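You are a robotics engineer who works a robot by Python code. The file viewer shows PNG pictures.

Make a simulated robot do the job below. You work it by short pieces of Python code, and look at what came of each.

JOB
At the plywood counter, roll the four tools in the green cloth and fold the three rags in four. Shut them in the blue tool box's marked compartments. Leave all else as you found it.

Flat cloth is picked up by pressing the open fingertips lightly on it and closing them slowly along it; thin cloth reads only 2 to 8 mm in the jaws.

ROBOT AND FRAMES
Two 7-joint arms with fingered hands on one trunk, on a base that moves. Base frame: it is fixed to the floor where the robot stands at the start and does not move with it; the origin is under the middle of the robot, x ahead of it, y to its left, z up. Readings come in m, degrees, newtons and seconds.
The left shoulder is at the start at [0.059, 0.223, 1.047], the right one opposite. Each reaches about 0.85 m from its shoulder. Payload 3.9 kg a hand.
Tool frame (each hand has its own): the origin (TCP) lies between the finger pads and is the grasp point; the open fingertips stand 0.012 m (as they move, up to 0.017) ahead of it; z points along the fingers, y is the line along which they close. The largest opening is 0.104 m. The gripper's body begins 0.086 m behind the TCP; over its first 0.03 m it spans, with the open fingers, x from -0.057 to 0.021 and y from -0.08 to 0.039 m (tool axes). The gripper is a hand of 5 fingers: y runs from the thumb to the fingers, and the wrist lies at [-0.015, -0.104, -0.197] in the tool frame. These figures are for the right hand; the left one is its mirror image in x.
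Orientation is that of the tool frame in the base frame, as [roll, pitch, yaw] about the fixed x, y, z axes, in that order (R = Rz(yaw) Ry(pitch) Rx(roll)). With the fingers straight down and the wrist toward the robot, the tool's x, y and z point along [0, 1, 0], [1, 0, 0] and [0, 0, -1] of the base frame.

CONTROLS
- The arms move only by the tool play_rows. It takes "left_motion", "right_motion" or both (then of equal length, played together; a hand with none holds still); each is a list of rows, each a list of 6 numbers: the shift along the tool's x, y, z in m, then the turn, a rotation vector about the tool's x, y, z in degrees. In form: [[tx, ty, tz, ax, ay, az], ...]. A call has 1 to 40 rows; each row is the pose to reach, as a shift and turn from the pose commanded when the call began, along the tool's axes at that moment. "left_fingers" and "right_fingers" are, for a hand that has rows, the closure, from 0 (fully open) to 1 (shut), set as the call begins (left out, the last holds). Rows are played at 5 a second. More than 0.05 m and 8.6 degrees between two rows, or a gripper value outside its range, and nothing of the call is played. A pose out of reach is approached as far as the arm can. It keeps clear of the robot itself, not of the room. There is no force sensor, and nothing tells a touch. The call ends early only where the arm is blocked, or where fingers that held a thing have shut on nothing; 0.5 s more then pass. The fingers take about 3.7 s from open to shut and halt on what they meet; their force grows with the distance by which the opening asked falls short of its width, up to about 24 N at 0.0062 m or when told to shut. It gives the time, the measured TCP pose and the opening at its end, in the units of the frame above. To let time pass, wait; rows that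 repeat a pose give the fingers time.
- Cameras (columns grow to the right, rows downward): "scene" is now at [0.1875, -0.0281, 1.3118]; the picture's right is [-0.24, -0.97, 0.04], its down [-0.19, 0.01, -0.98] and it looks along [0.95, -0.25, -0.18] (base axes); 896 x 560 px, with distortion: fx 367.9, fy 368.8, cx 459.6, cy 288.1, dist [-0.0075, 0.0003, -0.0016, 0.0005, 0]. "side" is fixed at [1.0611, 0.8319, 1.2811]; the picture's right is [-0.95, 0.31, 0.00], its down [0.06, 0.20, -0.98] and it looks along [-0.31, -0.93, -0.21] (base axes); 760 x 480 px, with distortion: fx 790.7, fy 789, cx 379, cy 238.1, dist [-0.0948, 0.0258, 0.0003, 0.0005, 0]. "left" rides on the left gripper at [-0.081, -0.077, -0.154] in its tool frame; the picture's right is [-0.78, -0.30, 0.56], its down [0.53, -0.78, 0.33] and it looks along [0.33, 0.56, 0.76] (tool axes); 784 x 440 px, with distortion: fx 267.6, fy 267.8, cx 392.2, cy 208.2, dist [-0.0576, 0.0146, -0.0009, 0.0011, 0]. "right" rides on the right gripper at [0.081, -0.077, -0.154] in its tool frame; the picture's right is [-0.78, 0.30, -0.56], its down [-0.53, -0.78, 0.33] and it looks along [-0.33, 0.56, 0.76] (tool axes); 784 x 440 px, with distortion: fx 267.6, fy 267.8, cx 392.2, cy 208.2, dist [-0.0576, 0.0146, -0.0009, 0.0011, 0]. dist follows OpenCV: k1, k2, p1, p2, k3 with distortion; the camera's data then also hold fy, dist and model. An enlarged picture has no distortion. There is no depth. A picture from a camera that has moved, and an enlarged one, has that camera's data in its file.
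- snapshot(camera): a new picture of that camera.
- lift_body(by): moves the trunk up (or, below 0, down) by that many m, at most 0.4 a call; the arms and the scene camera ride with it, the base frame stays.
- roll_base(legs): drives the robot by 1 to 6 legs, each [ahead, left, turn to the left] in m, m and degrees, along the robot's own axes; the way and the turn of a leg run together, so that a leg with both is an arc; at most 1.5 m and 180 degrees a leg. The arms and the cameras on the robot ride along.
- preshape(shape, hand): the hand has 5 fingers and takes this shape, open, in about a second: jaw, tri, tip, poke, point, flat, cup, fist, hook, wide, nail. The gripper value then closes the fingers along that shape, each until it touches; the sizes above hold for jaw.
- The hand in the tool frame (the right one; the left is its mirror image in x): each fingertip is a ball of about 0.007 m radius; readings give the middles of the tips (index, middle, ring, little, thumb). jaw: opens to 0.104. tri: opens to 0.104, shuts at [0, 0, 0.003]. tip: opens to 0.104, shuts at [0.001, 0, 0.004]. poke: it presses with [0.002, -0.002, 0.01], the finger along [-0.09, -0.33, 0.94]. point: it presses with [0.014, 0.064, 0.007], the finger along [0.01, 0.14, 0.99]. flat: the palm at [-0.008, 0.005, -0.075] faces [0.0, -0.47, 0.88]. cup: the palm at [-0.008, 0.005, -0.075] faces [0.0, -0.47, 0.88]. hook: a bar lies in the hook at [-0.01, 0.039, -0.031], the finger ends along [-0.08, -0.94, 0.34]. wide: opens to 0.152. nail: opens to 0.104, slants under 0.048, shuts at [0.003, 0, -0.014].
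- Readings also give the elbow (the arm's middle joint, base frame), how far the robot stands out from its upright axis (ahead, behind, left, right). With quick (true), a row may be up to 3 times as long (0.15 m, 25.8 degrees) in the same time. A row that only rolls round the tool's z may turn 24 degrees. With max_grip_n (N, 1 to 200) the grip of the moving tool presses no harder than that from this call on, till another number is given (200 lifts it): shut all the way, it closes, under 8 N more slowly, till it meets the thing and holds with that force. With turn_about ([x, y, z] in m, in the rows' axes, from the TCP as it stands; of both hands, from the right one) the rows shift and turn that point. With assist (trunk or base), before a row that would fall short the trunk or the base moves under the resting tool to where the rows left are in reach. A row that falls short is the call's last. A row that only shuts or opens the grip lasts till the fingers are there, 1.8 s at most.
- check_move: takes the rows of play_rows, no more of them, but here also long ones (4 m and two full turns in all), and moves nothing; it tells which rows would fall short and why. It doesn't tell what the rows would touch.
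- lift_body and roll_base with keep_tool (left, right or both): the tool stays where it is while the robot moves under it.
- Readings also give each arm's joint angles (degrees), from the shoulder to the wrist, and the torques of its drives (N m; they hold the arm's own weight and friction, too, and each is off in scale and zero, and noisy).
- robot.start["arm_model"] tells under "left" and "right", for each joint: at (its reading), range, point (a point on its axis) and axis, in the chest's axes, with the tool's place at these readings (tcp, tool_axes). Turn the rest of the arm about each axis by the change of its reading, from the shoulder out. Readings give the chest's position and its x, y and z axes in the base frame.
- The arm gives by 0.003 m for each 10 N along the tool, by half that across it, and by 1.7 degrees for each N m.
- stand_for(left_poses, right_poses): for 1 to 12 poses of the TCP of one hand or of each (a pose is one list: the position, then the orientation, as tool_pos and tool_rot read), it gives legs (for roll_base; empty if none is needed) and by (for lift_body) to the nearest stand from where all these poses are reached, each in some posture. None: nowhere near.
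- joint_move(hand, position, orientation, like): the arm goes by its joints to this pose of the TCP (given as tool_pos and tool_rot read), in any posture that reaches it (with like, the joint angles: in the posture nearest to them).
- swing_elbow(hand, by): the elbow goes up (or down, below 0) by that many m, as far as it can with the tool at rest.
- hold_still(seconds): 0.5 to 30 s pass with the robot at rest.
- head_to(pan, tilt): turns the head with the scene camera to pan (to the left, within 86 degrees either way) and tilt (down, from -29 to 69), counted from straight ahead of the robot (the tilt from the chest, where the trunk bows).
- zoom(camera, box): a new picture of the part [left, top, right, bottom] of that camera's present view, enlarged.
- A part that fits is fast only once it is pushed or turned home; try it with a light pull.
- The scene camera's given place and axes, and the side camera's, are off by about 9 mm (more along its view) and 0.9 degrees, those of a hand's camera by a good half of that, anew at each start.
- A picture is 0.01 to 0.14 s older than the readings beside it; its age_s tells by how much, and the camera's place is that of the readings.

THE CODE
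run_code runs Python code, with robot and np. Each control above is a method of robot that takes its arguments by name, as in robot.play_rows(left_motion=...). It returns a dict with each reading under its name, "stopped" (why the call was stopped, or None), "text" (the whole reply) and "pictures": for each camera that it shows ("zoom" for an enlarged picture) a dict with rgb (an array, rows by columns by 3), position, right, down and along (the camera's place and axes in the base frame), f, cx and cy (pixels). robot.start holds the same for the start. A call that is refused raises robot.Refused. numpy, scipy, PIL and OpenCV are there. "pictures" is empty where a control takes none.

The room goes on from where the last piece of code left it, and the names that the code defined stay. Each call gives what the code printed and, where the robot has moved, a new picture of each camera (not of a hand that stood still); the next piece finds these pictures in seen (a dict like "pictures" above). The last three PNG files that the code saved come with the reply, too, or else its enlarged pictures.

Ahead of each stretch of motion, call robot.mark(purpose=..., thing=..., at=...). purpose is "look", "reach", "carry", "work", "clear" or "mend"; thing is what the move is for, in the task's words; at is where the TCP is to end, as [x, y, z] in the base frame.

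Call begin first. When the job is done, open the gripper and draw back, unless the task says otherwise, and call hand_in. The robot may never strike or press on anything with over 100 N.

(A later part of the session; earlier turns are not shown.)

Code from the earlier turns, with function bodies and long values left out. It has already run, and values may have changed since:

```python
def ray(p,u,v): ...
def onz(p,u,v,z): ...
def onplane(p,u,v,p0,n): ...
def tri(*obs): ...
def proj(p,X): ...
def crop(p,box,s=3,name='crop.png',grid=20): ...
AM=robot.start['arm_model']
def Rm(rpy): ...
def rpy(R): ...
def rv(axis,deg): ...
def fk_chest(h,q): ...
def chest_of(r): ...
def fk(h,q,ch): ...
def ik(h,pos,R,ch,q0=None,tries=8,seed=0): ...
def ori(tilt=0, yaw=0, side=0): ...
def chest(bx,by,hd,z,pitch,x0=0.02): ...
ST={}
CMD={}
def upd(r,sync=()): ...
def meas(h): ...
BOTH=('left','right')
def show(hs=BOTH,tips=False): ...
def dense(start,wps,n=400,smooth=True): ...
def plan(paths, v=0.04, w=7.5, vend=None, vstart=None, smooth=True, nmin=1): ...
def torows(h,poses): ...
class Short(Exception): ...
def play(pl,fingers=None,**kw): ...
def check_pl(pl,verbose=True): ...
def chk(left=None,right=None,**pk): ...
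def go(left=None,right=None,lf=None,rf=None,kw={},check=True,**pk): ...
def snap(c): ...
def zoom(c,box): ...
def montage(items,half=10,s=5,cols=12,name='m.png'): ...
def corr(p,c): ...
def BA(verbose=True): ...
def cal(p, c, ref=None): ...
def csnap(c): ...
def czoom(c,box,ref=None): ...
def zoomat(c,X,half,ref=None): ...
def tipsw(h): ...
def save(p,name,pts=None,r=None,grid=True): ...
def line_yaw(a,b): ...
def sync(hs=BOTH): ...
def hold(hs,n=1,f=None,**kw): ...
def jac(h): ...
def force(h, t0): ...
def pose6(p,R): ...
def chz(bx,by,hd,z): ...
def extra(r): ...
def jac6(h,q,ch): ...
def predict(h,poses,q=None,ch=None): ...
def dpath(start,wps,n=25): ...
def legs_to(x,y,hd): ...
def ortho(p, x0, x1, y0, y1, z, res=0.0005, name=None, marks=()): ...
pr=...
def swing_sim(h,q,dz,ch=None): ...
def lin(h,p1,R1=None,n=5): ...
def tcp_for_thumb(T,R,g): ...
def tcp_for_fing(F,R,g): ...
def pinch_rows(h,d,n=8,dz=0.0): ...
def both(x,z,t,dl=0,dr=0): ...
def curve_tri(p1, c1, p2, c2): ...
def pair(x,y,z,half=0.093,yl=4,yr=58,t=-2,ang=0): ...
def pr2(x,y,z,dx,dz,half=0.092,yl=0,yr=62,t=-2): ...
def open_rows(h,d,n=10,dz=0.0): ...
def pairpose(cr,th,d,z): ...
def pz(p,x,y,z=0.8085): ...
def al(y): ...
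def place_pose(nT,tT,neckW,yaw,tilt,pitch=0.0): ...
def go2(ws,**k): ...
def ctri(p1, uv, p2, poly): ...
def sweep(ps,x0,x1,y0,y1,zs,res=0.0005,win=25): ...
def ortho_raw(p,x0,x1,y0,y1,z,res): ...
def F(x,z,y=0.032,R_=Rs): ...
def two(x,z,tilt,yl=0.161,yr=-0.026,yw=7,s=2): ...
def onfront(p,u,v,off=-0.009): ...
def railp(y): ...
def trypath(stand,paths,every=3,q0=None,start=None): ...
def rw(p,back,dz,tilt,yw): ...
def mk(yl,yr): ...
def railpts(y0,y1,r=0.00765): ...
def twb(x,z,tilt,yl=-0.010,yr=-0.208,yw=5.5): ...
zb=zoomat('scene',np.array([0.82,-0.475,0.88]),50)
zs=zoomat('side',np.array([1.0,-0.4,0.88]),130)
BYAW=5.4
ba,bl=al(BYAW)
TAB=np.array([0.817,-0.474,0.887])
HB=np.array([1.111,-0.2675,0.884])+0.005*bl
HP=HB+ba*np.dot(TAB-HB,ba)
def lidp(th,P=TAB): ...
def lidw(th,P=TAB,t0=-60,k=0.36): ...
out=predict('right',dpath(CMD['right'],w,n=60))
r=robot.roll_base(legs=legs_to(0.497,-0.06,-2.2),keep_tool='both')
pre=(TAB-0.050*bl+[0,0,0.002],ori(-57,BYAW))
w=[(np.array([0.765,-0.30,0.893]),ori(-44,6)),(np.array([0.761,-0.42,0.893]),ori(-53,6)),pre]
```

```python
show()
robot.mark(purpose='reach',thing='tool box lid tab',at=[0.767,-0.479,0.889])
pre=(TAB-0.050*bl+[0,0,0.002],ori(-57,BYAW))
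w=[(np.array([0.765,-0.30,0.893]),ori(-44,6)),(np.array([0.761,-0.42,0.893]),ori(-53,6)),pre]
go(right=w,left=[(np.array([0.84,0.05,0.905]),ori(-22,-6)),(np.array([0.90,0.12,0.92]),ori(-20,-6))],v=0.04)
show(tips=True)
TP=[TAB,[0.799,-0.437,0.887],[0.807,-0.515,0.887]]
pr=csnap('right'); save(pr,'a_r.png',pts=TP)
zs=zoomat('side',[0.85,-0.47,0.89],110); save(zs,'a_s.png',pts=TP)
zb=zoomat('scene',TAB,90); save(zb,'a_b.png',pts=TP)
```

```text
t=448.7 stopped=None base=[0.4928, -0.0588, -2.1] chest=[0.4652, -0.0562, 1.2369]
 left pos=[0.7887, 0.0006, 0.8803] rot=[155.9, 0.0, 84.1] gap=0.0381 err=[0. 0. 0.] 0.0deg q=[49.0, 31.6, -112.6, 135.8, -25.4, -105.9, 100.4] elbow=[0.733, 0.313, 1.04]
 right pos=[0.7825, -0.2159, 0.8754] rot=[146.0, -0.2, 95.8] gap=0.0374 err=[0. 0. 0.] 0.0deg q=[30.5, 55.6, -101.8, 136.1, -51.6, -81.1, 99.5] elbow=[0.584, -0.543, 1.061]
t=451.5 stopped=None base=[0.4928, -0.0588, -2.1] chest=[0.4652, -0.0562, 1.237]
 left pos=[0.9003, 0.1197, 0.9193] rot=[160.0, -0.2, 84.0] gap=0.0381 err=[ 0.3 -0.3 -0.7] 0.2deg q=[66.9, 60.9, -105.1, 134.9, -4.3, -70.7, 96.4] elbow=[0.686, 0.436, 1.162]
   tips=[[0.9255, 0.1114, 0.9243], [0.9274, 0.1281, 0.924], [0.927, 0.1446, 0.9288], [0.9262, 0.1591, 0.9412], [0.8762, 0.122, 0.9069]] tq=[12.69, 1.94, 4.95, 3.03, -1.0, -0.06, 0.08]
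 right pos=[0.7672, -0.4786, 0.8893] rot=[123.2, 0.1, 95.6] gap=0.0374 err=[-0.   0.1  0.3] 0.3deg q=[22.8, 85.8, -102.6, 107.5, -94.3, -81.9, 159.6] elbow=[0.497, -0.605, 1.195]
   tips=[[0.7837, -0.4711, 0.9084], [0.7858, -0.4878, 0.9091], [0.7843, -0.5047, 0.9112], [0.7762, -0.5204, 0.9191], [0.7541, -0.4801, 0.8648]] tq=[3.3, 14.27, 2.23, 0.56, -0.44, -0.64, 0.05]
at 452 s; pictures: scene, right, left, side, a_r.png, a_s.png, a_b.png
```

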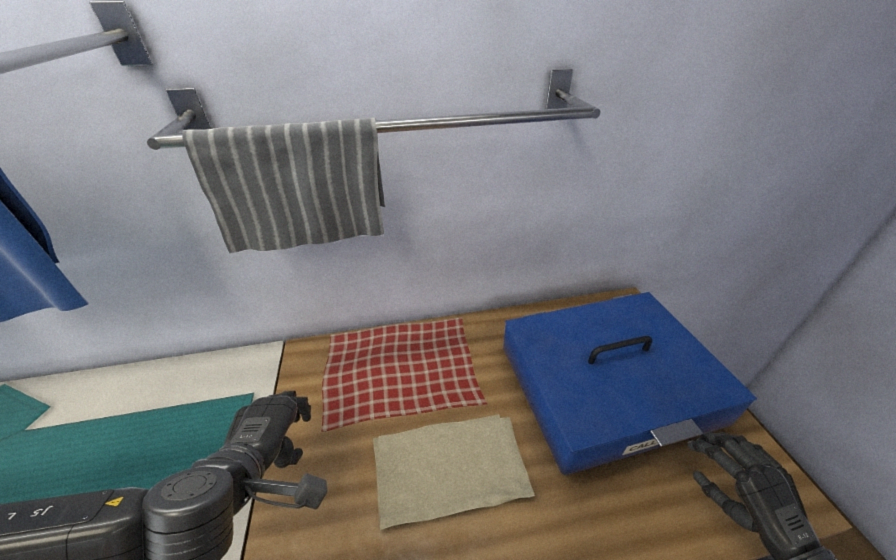

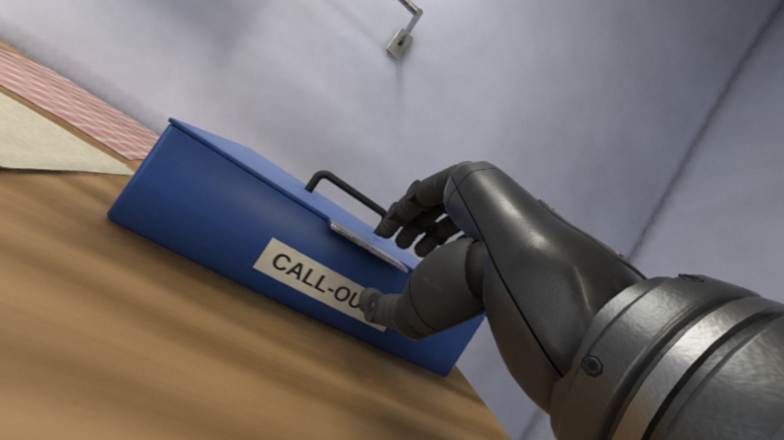

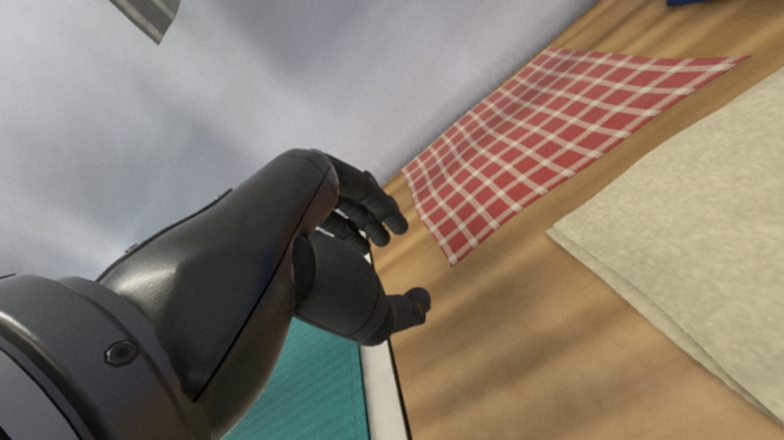

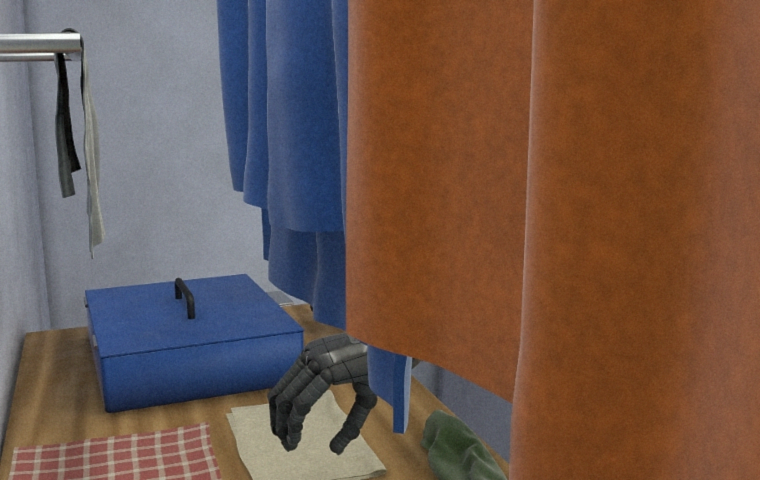

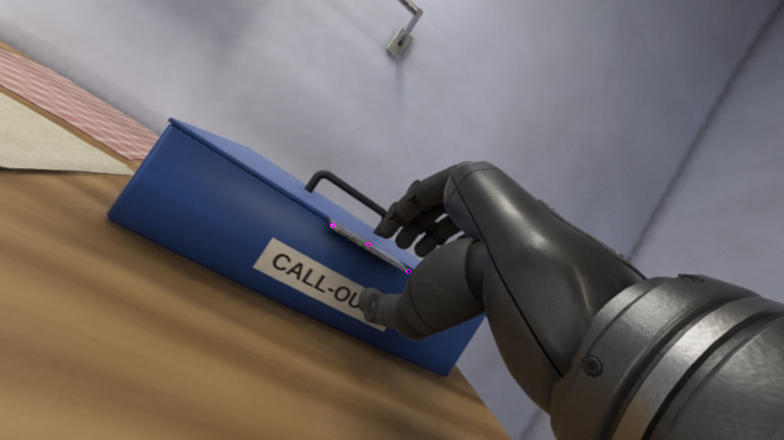

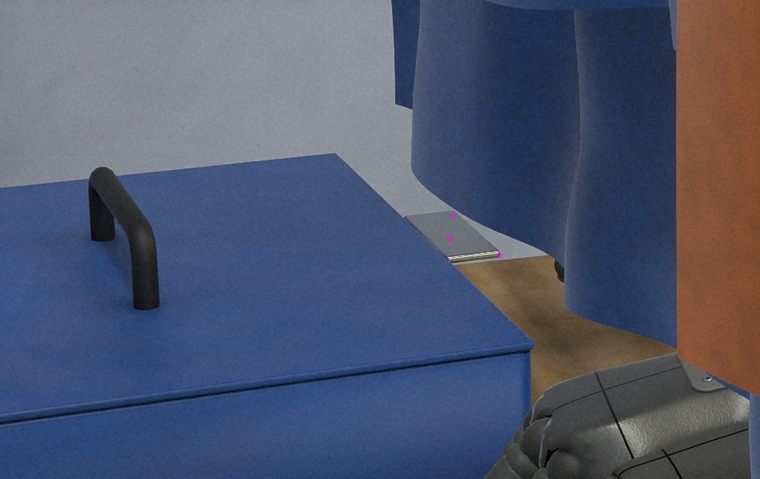

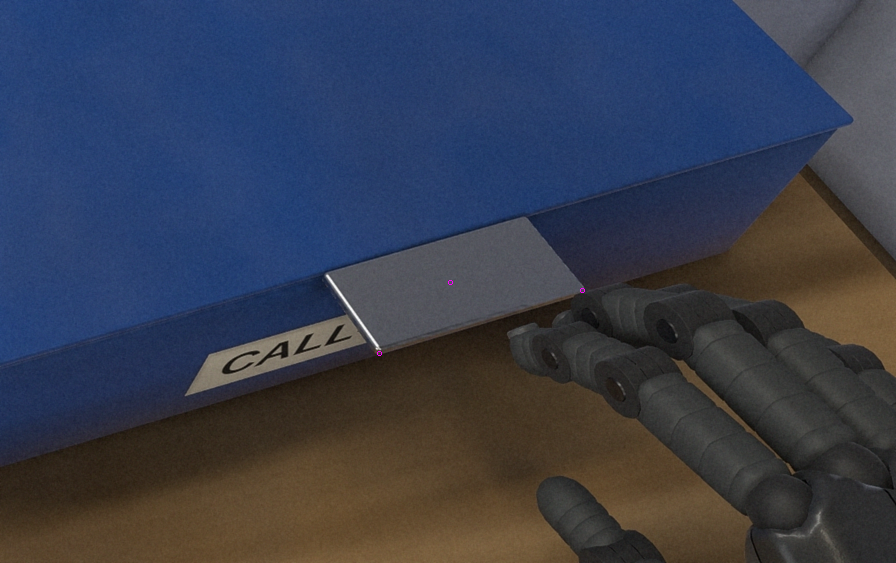

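```python
G=TAB+0.002*bl+[0,0,0.0]
def lidw(th,P=None,t0=-57,k=0.28): return (lidp(th,G if P is None else P),ori(t0+k*th,BYAW))
robot.mark(purpose='reach',thing='tool box lid tab',at=G.tolist())
go(right=[lidw(0)],rf=0.76,v=0.02,kw=dict(max_grip_n=10))
hold('right',3,0.895,max_grip_n=10); show(('right',),True); t0=ST['right_joint torques']
robot.mark(purpose='work',thing='tool box lid',at=lidp(100,G).tolist())
go(right=[lidw(2),lidw(4)],v=0.006); show(('right',),True); print(force('right',t0))
zs=zoomat('side',[0.95,-0.40,0.87],150); save(zs,'a_s.png',pts=[lidp(4,np.array(p)) for p in TP])
pr=csnap('right'); save(pr,'a_r.png',pts=[lidp(4,np.array(p)) for p in TP])
```

```text
t=454.3 stopped=None base=[0.4928, -0.0588, -2.1] chest=[0.4653, -0.0561, 1.237]
 right pos=[0.8194, -0.4736, 0.8873] rot=[123.1, 0.1, 95.6] gap=0.0115 err=[0.4 0.2 0.3] 0.2deg q=[26.7, 82.8, -98.1, 105.4, -91.1, -74.2, 159.3] elbow=[0.508, -0.603, 1.182]
   tips=[[0.829, -0.4665, 0.8954], [0.8313, -0.4832, 0.8954], [0.8299, -0.5016, 0.8992], [0.822, -0.5156, 0.9068], [0.814, -0.4741, 0.8742]] tq=[4.51, 13.58, 2.68, 0.54, -0.34, -0.48, 0.08]
t=455.7 stopped=None base=[0.4928, -0.0588, -2.1] chest=[0.4653, -0.0563, 1.237]
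 right pos=[0.8203, -0.4733, 0.908] rot=[124.4, 0.2, 95.7] gap=0.0118 err=[ 0.3  0.4 -1. ] 0.5deg q=[27.6, 86.8, -96.9, 110.1, -90.1, -70.9, 158.2] elbow=[0.499, -0.606, 1.202]
   tips=[[0.8299, -0.4664, 0.915], [0.8317, -0.4831, 0.9161], [0.8298, -0.4991, 0.9191], [0.8234, -0.5152, 0.9276], [0.8146, -0.4738, 0.8951]] tq=[6.28, 14.43, 4.02, 0.86, -0.53, -1.14, 0.07]
[-0.8393  0.5374 -3.795 ]
at 456 s; pictures: scene, right, side, a_s.png, a_r.png
```

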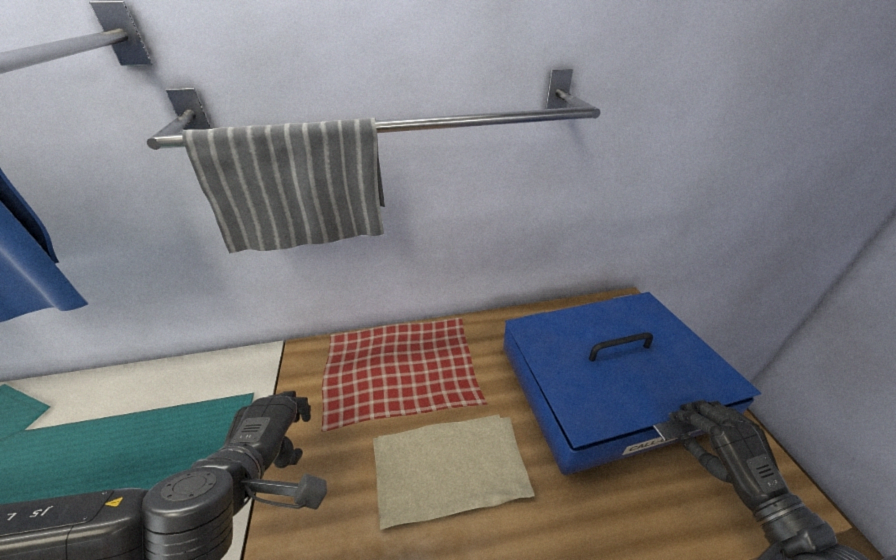

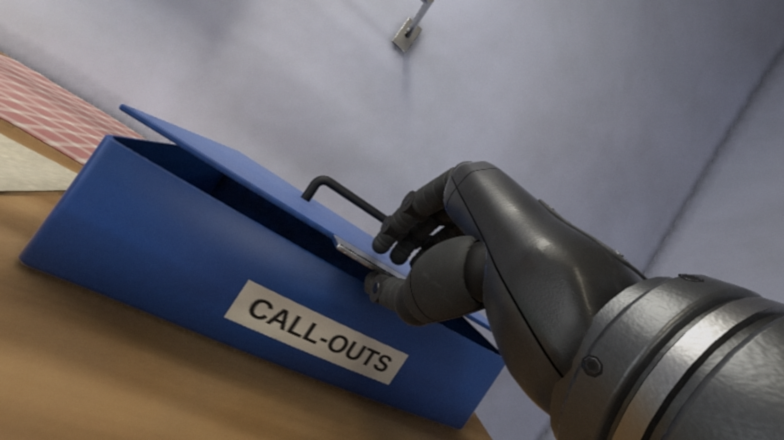

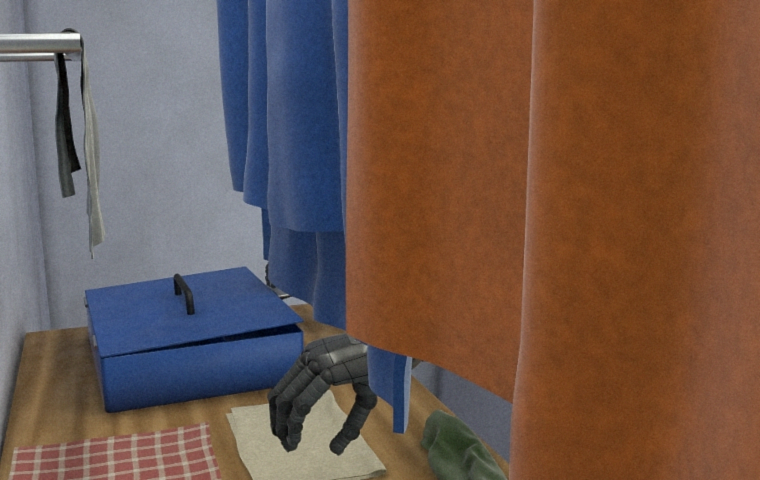

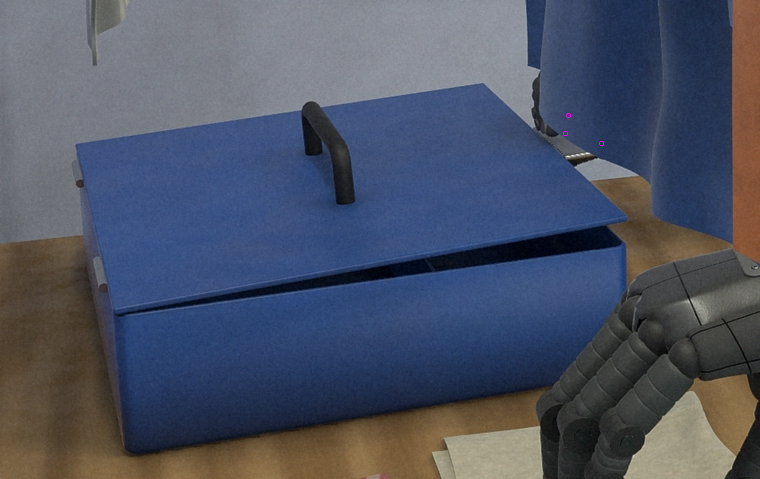

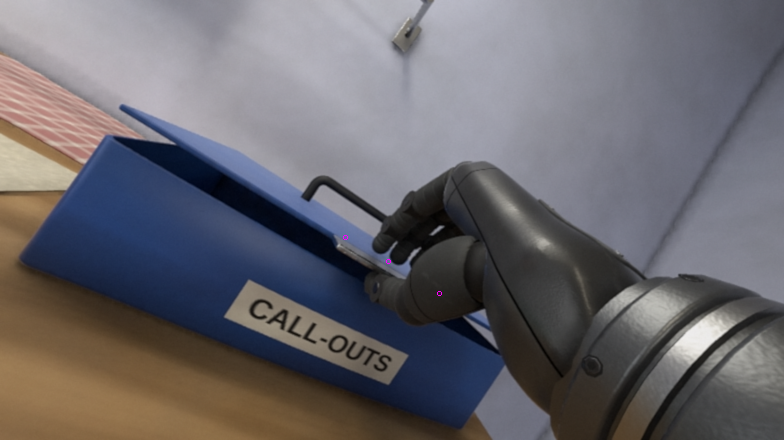

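```python
zr=zoomat('right',CMD['right'][0],80); save(zr,'a_r.png',pts=list(tipsw('right'))+[lidp(3,np.array(p)) for p in TP])
zb=zoomat('scene',CMD['right'][0],80); save(zb,'a_b.png',pts=list(tipsw('right'))+[lidp(3,np.array(p)) for p in TP])
w=[lidw(t) for t in range(10,96,5)]
print(chk(right=w,v=0.03))
out=predict('right',dpath(CMD['right'],w,n=30))
for o in out[::2]+[out[-1]]: print(np.round(o[0]),np.round(o[1],3),np.round(o[2],3),round(o[3],4))
```

```text
check 18 rows: every row is in reach
True
[ 28.  87. -97. 110. -90. -71. 159.] [ 0.498 -0.605  1.202] [ 0.6   -0.51   0.933] 0.0
[ 30.  93. -95. 116. -88. -65. 158.] [ 0.483 -0.607  1.233] [ 0.606 -0.509  0.974] 0.0
[ 32.  98. -92. 122. -85. -59. 157.] [ 0.467 -0.605  1.261] [ 0.615 -0.508  1.014] 0.0
[ 35. 103. -87. 126. -80. -51. 156.] [ 0.453 -0.601  1.282] [ 0.628 -0.507  1.053] 0.0
[ 38. 106. -82. 129. -73. -43. 154.] [ 0.442 -0.597  1.296] [ 0.645 -0.505  1.091] 0.0
[ 40. 107. -75. 130. -64. -35. 149.] [ 0.436 -0.595  1.303] [ 0.665 -0.503  1.127] 0.0
[ 39. 107. -66. 130. -50. -28. 140.] [ 0.439 -0.595  1.304] [ 0.689 -0.501  1.16 ] 0.0
[ 33. 106. -52. 128. -33. -23. 127.] [ 0.453 -0.597  1.306] [ 0.715 -0.499  1.191] 0.0
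[ 19. 105. -32. 124. -14. -20. 114.] [ 0.475 -0.597  1.313] [ 0.745 -0.496  1.219] 0.0
[ -1. 107. -10. 119.  -2. -19. 107.] [ 0.504 -0.593  1.332] [ 0.776 -0.493  1.243] 0.0
[-15. 114.   4. 113.   3. -17. 109.] [ 0.537 -0.58   1.361] [ 0.81  -0.49   1.265] 0.0
[-23. 120.  11. 107.   6. -14. 113.] [ 0.57  -0.562  1.385] [ 0.845 -0.486  1.283] 0.0
[-30. 127.  15.  99.   9. -10. 115.] [ 0.603 -0.542  1.402] [ 0.881 -0.483  1.297] 0.0
[-36. 133.  18.  90.  11.  -6. 118.] [ 0.637 -0.518  1.412] [ 0.919 -0.479  1.307] 0.0
[-42. 140.  19.  80.  14.  -1. 120.] [ 0.671 -0.492  1.414] [ 0.956 -0.476  1.313] 0.0
[-45. 143.  19.  75.  15.   2. 121.] [ 0.688 -0.478  1.412] [ 0.975 -0.474  1.315] 0.0
at 456 s; pictures: scene, side, a_r.png, a_b.png
```

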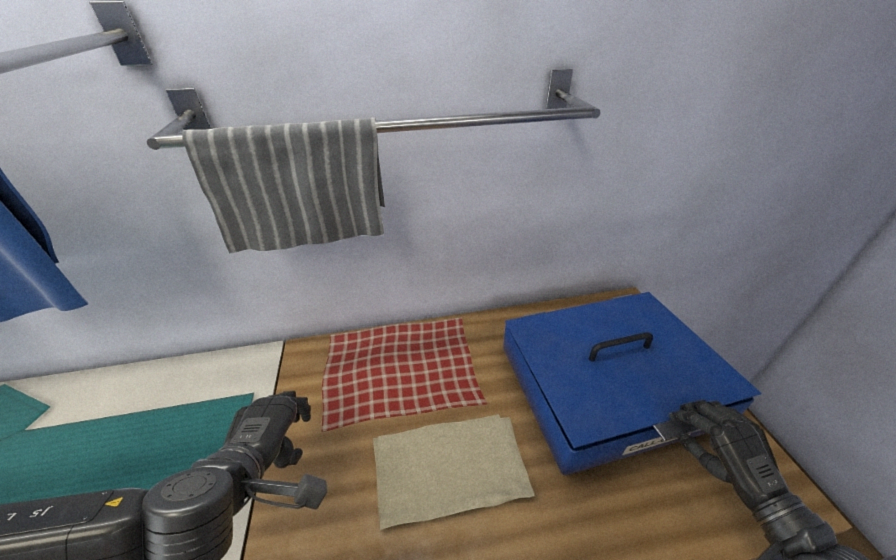

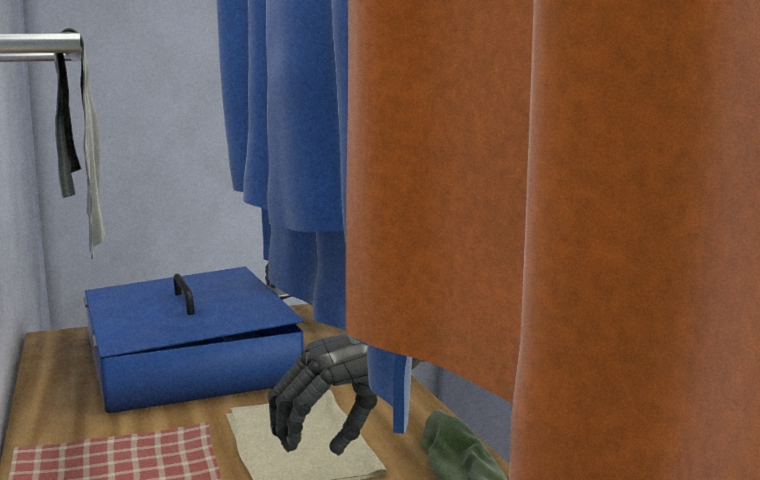

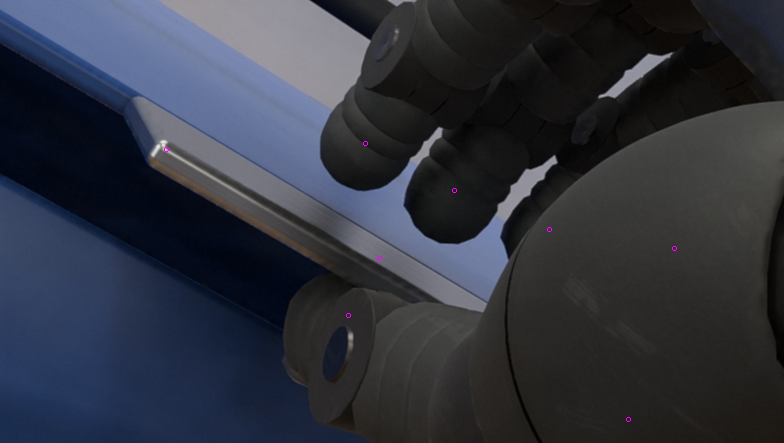

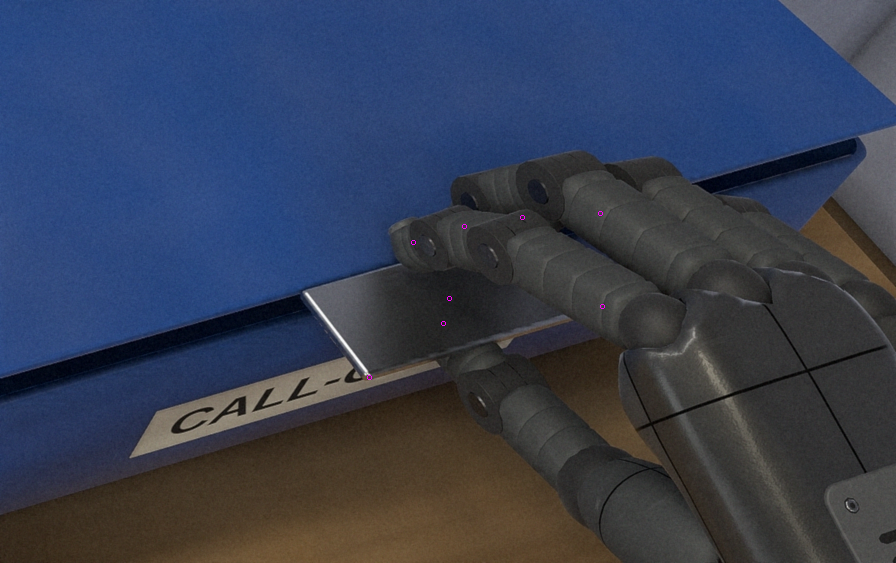

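```python
go(right=[lidw(t) for t in range(10,56,5)],v=0.03,vstart=0.012); show(('right',),True)
zr=zoomat('right',CMD['right'][0],80); save(zr,'a_r.png',pts=list(tipsw('right'))+[lidp(54,np.array(p)) for p in TP])
zs=zoomat('side',[1.0,-0.40,1.0],190); save(zs,'a_s.png',pts=[lidp(54,np.array(p)) for p in TP])
w=[lidw(t) for t in range(60,101,5)]
print(chk(right=w,v=0.03))
out=predict('right',dpath(CMD['right'],w,n=20))
for o in out[::2]+[out[-1]]: print(np.round(o[0]),np.round(o[1],3),np.round(o[2],3),round(o[3],4))
```

```text
t=458.4 stopped=None base=[0.4928, -0.0588, -2.1] chest=[0.4658, -0.0564, 1.2363]
 right pos=[0.956, -0.4607, 1.1434] rot=[138.3, -0.1, 95.7] gap=0.0115 err=[ 0.8  0.2 -0.5] 0.3deg q=[21.9, 102.9, -32.7, 123.9, -5.8, -19.2, 104.7] elbow=[0.477, -0.601, 1.301]
   tips=[[0.967, -0.4537, 1.1478], [0.969, -0.4704, 1.1487], [0.968, -0.4864, 1.1524], [0.9637, -0.5023, 1.1625], [0.949, -0.4605, 1.133]] tq=[9.66, 12.65, 5.61, -1.49, -0.58, -0.15, 0.16]
check 10 rows: every row is in reach
True
[ 22. 103. -33. 124.  -6. -19. 105.] [ 0.475 -0.6    1.302] [ 0.748 -0.496  1.222] 0.0
[  5. 104. -13. 120.   6. -19.  97.] [ 0.497 -0.598  1.312] [ 0.772 -0.493  1.241] 0.0
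[-10. 108.   2. 116.  10. -18.  97.] [ 0.522 -0.591  1.334] [ 0.797 -0.491  1.257] 0.0
[-19. 114.  10. 111.  12. -16. 100.] [ 0.547 -0.58   1.358] [ 0.823 -0.488  1.272] 0.0
[-25. 119.  15. 106.  15. -14. 103.] [ 0.573 -0.566  1.377] [ 0.85  -0.486  1.285] 0.0
[-30. 125.  17. 100.  17. -11. 105.] [ 0.598 -0.549  1.392] [ 0.878 -0.483  1.295] 0.0
[-34. 130.  19.  93.  20.  -8. 106.] [ 0.624 -0.531  1.404] [ 0.906 -0.481  1.304] 0.0
[-38. 135.  19.  86.  22.  -4. 108.] [ 0.65  -0.51   1.411] [ 0.934 -0.478  1.31 ] 0.0
[-42. 141.  19.  79.  25.   0. 110.] [ 0.677 -0.488  1.414] [ 0.963 -0.475  1.314] 0.0
[-47. 146.  17.  71.  27.   5. 113.] [ 0.704 -0.463  1.411] [ 0.991 -0.473  1.316] 0.0
[-50. 147.  20.  66.   5.   7. 134.] [ 0.715 -0.46   1.401] [ 1.005 -0.471  1.316] 0.0
at 458 s; pictures: scene, right, side, a_r.png, a_s.png
```

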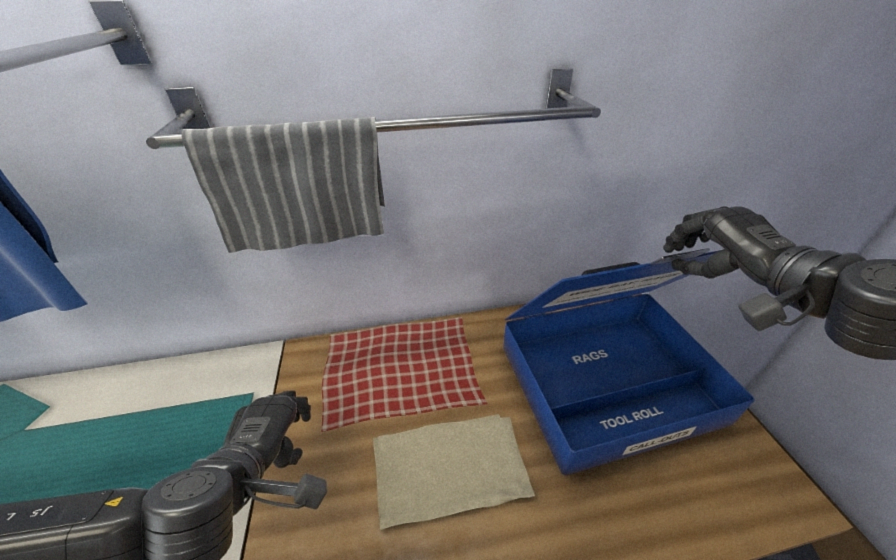

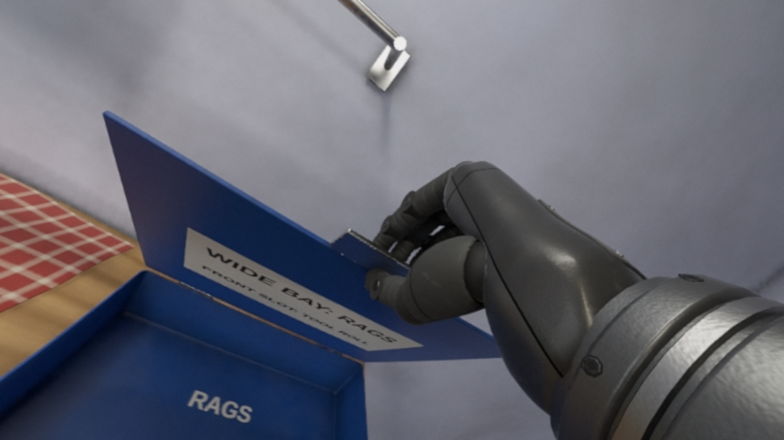

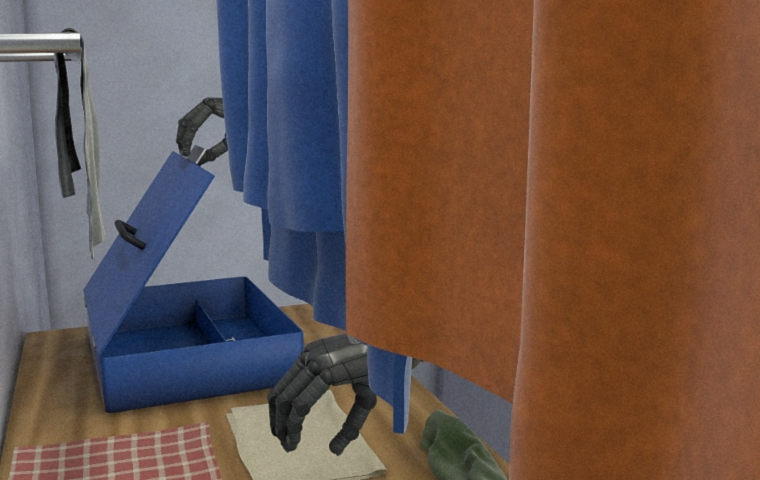

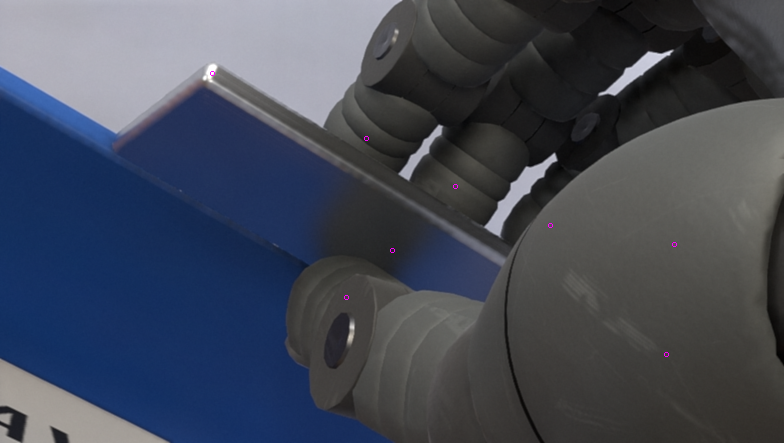

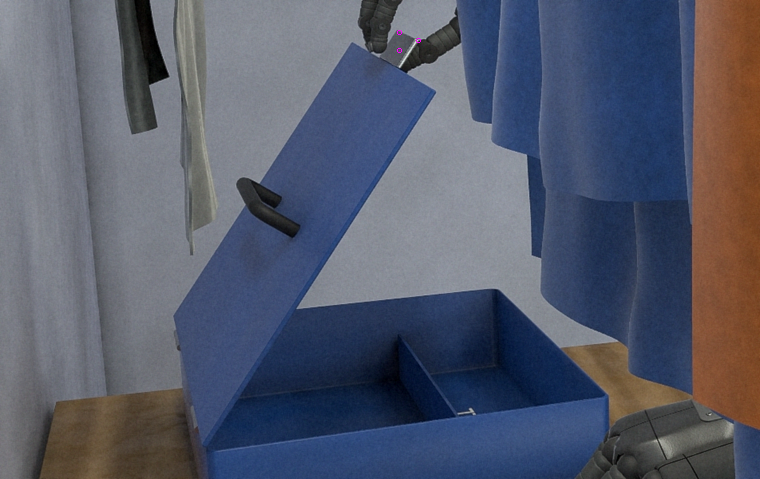

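```python
r=robot.swing_elbow(hand='right',by=-0.08); upd(r); print(r['stopped']); show(('right',))
w=[lidw(t) for t in range(60,96,5)]
out=predict('right',dpath(CMD['right'],w+[lidw(100),lidw(105)],n=20))
for o in out[::3]+[out[-1]]: print(np.round(o[0]),np.round(o[1],3),np.round(o[2],3),round(o[3],4))
go(right=w,v=0.03,vstart=0.012,vend=0.008); show(('right',),True)
zr=zoomat('right',CMD['right'][0],80); save(zr,'a_r.png',pts=list(tipsw('right'))+[lidp(95,np.array(p)) for p in TP])
zs=zoomat('side',[1.1,-0.40,1.1],190); save(zs,'a_s.png',pts=[lidp(95,np.array(p)) for p in TP])
```

```text
None
t=461.2 stopped=None base=[0.4928, -0.0588, -2.1] chest=[0.4655, -0.0562, 1.2366]
 right pos=[0.9557, -0.4606, 1.1436] rot=[138.2, -0.1, 95.6] gap=0.01 err=[ 0.5  0.3 -0.3] 0.3deg q=[103.7, 96.5, -105.3, 123.9, 26.3, -22.0, 63.5] elbow=[0.468, -0.607, 1.228]
[ 104.   97. -105.  124.   26.  -22.   63.] [ 0.466 -0.605  1.228] [ 0.748 -0.496  1.222] 0.0
[ 104.   89. -101.  117.   40.  -26.   54.] [ 0.509 -0.607  1.24 ] [ 0.789 -0.492  1.252] 0.0
[ 107.   81. -101.  109.   49.  -28.   47.] [ 0.552 -0.602  1.254] [ 0.832 -0.488  1.277] 0.0
[ 108.   73. -101.  100.   57.  -29.   41.] [ 0.595 -0.59   1.269] [ 0.878 -0.483  1.295] 0.0
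[ 109.   64. -102.   89.   65.  -29.   35.] [ 0.637 -0.571  1.283] [ 0.925 -0.479  1.308] 0.0
[ 108.   56. -103.   76.   75.  -28.   26.] [ 0.678 -0.546  1.293] [ 0.972 -0.474  1.315] 0.0
[ 104.   46. -101.   61.   87.  -29.   13.] [ 0.72  -0.512  1.292] [ 1.02  -0.47   1.315] 0.0
[ 103.   43. -100.   55.   91.  -30.    8.] [ 0.734 -0.498  1.289] [ 1.035 -0.469  1.314] 0.0
t=464.2 stopped=None base=[0.4928, -0.0588, -2.1] chest=[0.4673, -0.0558, 1.237]
 right pos=[1.1646, -0.4404, 1.1965] rot=[149.8, 0.2, 95.5] gap=0.0126 err=[ 1.6  0.9 -1.2] 0.3deg q=[108.2, 54.9, -103.9, 75.6, 76.0, -28.5, 25.5] elbow=[0.682, -0.544, 1.295]
   tips=[[1.1763, -0.4333, 1.1984], [1.1784, -0.45, 1.1994], [1.1781, -0.4659, 1.2036], [1.1759, -0.4815, 1.2147], [1.1543, -0.441, 1.187]] tq=[22.14, -2.62, 5.74, -1.94, -0.25, 0.74, 0.1]
at 464 s; pictures: scene, right, side, a_r.png, a_s.png
```

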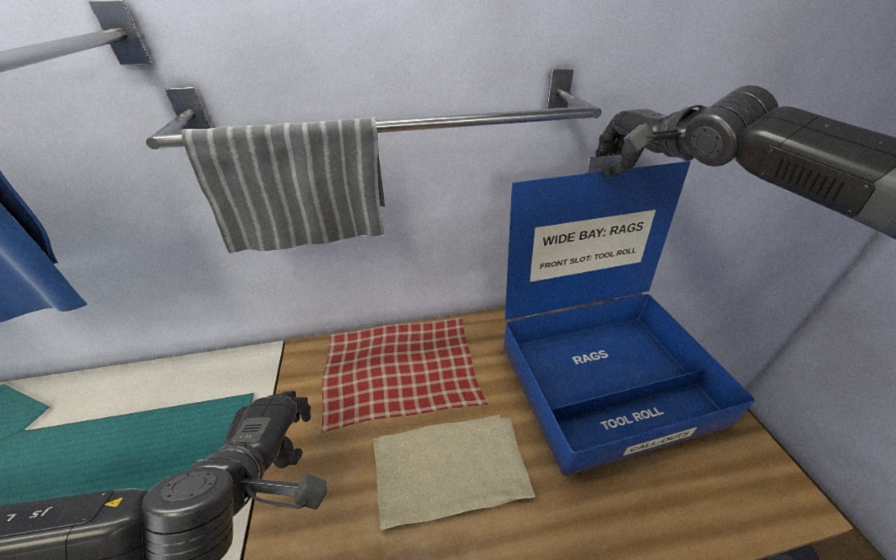

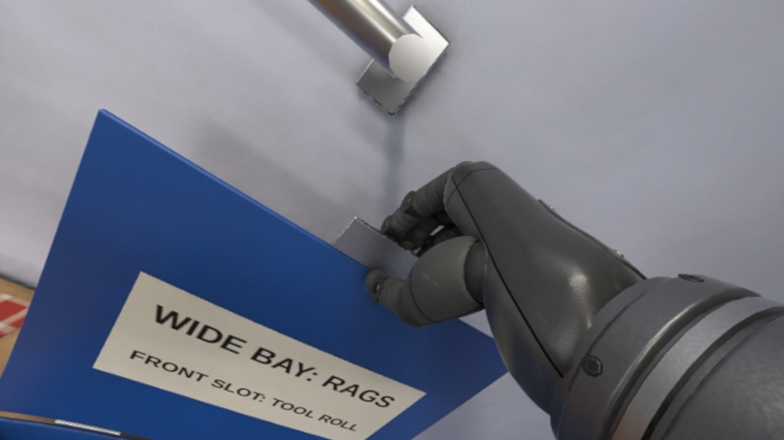

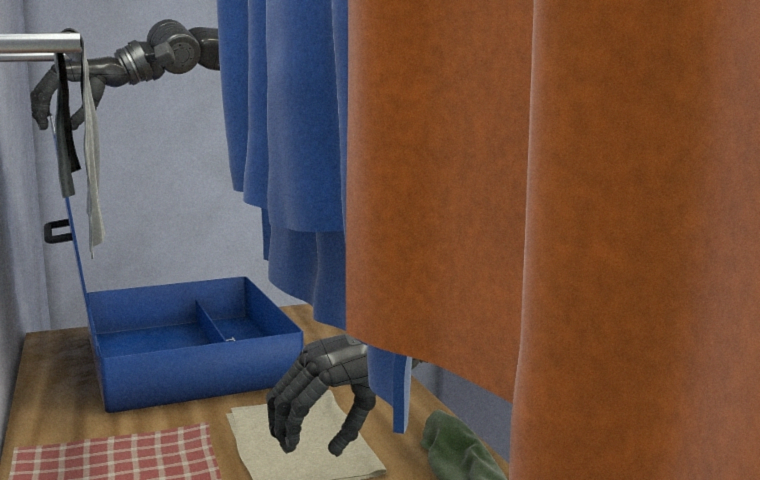

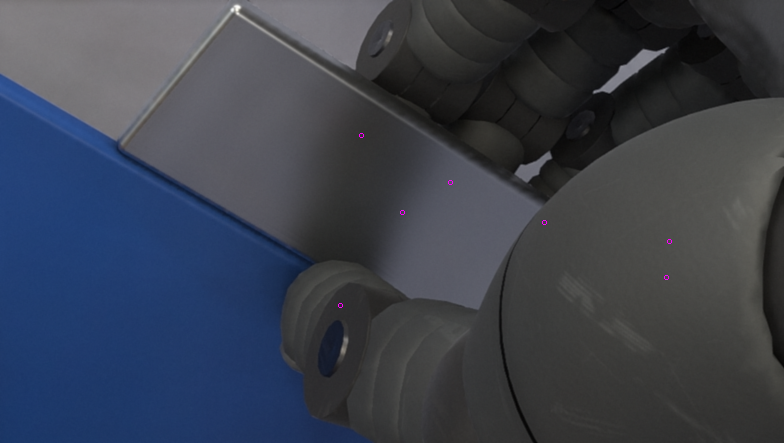

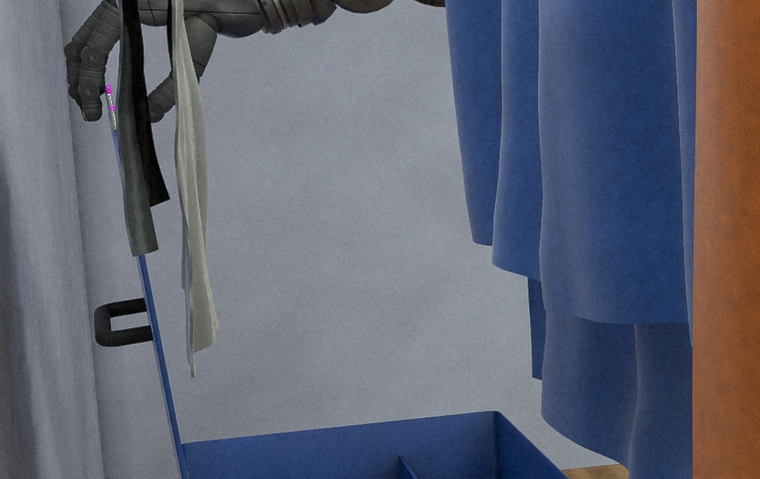

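```python
G2=G-0.012*ba-0.002*bl
go(right=[(lidp(99,G2),ori(-30,BYAW))],rf=0.72,v=0.006,nmin=5); hold('right',1); show(('right',),True)
zr=zoomat('right',CMD['right'][0],110); save(zr,'a_r.png',pts=list(tipsw('right'))+[lidp(100,np.array(p)) for p in TP])
zs=zoomat('side',[1.15,-0.40,1.15],100); save(zs,'a_s.png',pts=[lidp(t,np.array(TP[1])) for t in (95,100,105,110)])
```

```text
t=467.1 stopped=None base=[0.4928, -0.0588, -2.1] chest=[0.4675, -0.0558, 1.2379]
 right pos=[1.1872, -0.4501, 1.1958] rot=[150.1, 0.1, 95.5] gap=0.03 err=[ 1.   1.1 -1. ] 0.2deg q=[106.8, 51.1, -103.8, 67.2, 84.8, -27.1, 16.2] elbow=[0.7, -0.531, 1.296]
   tips=[[1.2061, -0.4416, 1.2029], [1.2079, -0.4591, 1.2032], [1.2098, -0.4757, 1.2064], [1.2064, -0.4895, 1.2186], [1.1682, -0.4515, 1.182]] tq=[23.46, -2.87, 5.31, -2.31, -0.14, 0.87, 0.07]
at 467 s; pictures: scene, right, side, a_r.png, a_s.png
```

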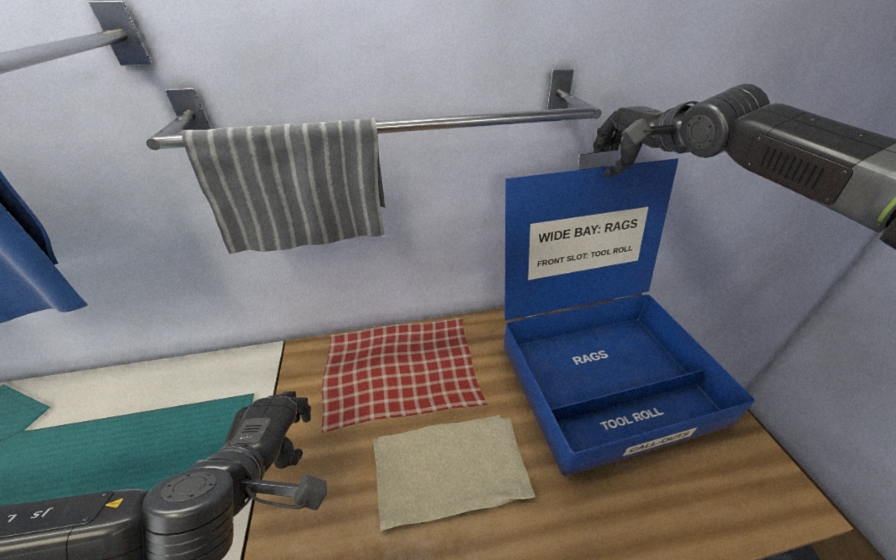

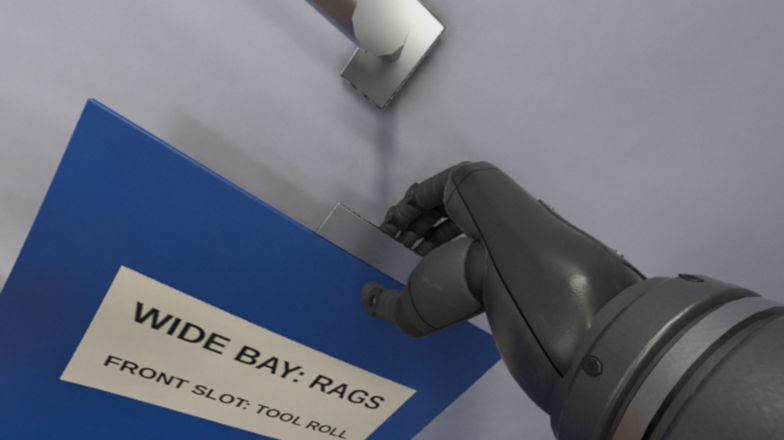

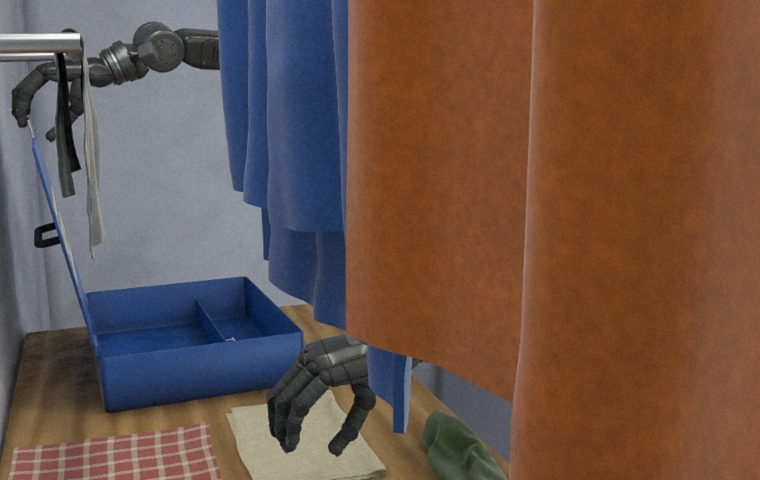

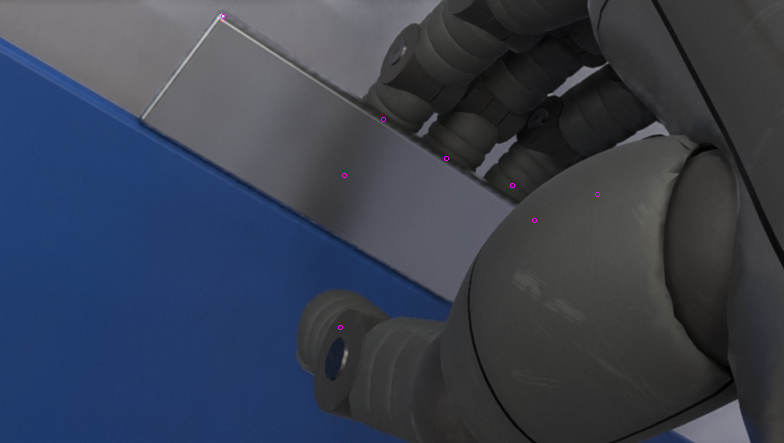

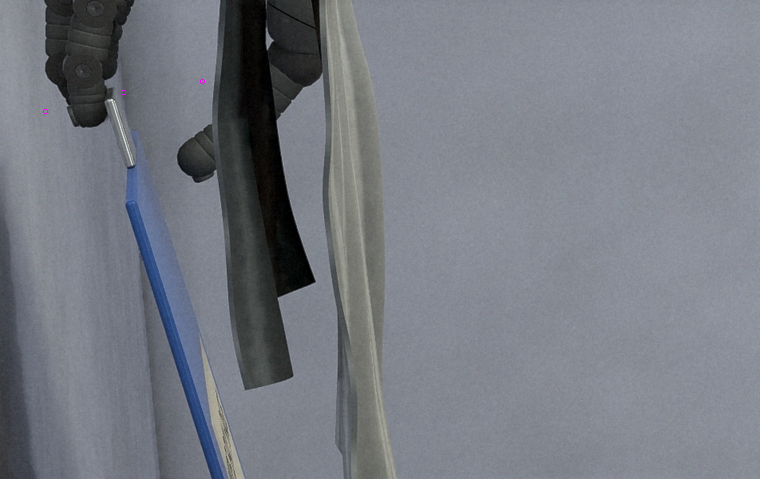

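```python
p=csnap('scene'); ps=csnap('side'); pr=csnap('right')
for uv in [(638,289),(505,309),(285,340)]: print(np.round(onz(p,*uv,0.801),4))
print(np.round(onz(ps,24,333,0.801),4),np.round(onz(ps,0,440,0.801),4))
z1=zoomat('scene',[1.25,-0.37,1.30],40); save(z1,'a_b.png')
z2=zoomat('right',[1.25,-0.37,1.30],100); save(z2,'a_r.png')
print(pr['position'])
```

```text
[ 1.2511 -0.6859  0.801 ]
[ 1.2369 -0.3068  0.801 ]
[1.2221 0.2322 0.801 ]
[ 1.2631 -0.6727  0.801 ] [ 1.2456 -0.2141  0.801 ]
[ 1.0373 -0.3847  1.293 ]
at 467 s; pictures: a_b.png, a_r.png
```

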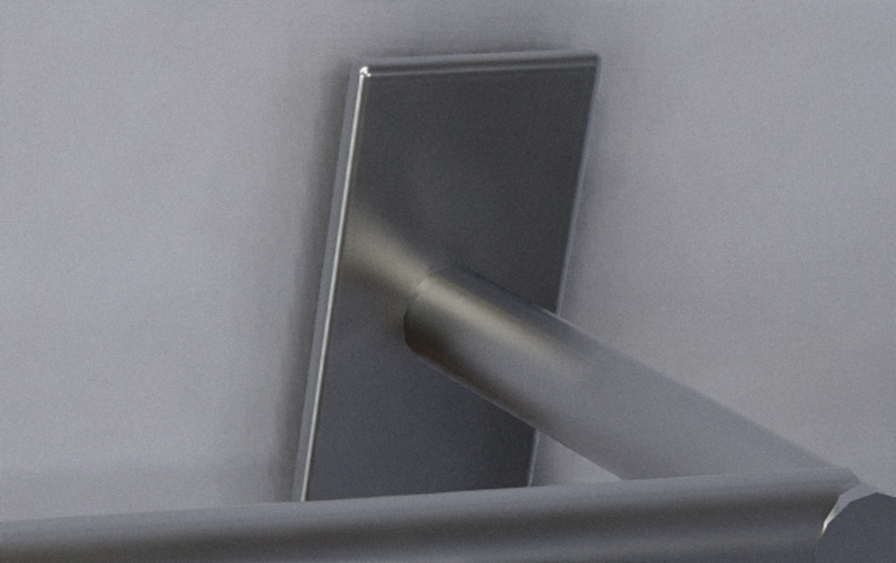

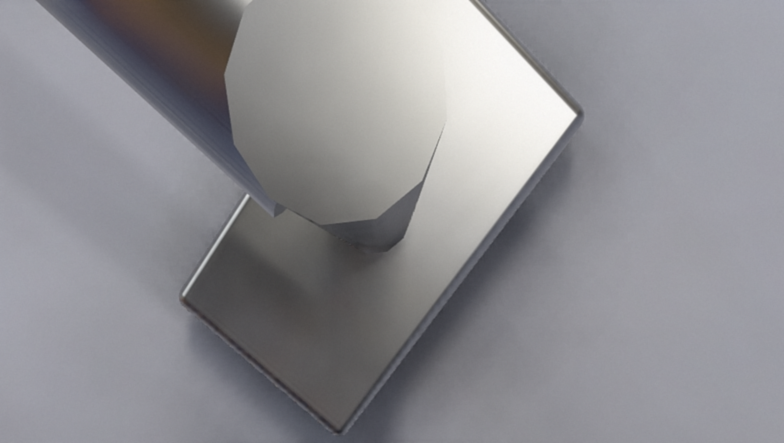

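```python
print(tri((z1,597,56),(z2,582,115)))
print(tri((z1,826,530),(z2,226,75)))
print(ray(z2,335,115), onplane(z2,335,115,np.array([1.115,0,0]),np.array([1,0,0])))
```

```text
(array([ 1.2475, -0.3863,  1.3319]), [0.0003, 0.0003])
(array([ 1.1144, -0.3674,  1.2972]), [0.0029, 0.0029])
(array([ 1.0373, -0.3847,  1.293 ]), array([0.9872, 0.1501, 0.0546])) [ 1.115  -0.3729  1.2973]
at 467 s; pictures: none, as the robot has not moved
```

```python
pp=lidp(103,G2); pp[2]=1.190; print(pp)
go(right=[(pp,ori(-36,BYAW))],v=0.006,nmin=4); show(('right',),True)
zr=zoomat('right',CMD['right'][0],110); save(zr,'a_r.png',pts=list(tipsw('right'))+[lidp(105,np.array(p)) for p in TP])
zs=zoomat('side',[1.15,-0.40,1.15],100); save(zs,'a_s.png',pts=[lidp(t,np.array(TP[1])) for t in (95,100,105,110)])
```

```text
[ 1.2078 -0.4491  1.19  ]
t=468.3 stopped=None base=[0.4928, -0.0588, -2.1] chest=[0.4679, -0.0559, 1.2379]
 right pos=[1.2091, -0.4478, 1.189] rot=[144.3, -0.1, 95.7] gap=0.03 err=[ 1.3  1.3 -1. ] 0.4deg q=[103.2, 49.6, -103.2, 64.8, 79.8, -18.7, 20.1] elbow=[0.71, -0.525, 1.284]
   tips=[[1.2272, -0.4394, 1.1981], [1.229, -0.4569, 1.1983], [1.2288, -0.4729, 1.2018], [1.226, -0.4875, 1.2131], [1.1916, -0.449, 1.1733]] tq=[23.86, -2.01, 5.36, -1.96, -0.12, 0.9, 0.08]
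at 468 s; pictures: scene, right, side, a_r.png, a_s.png
```

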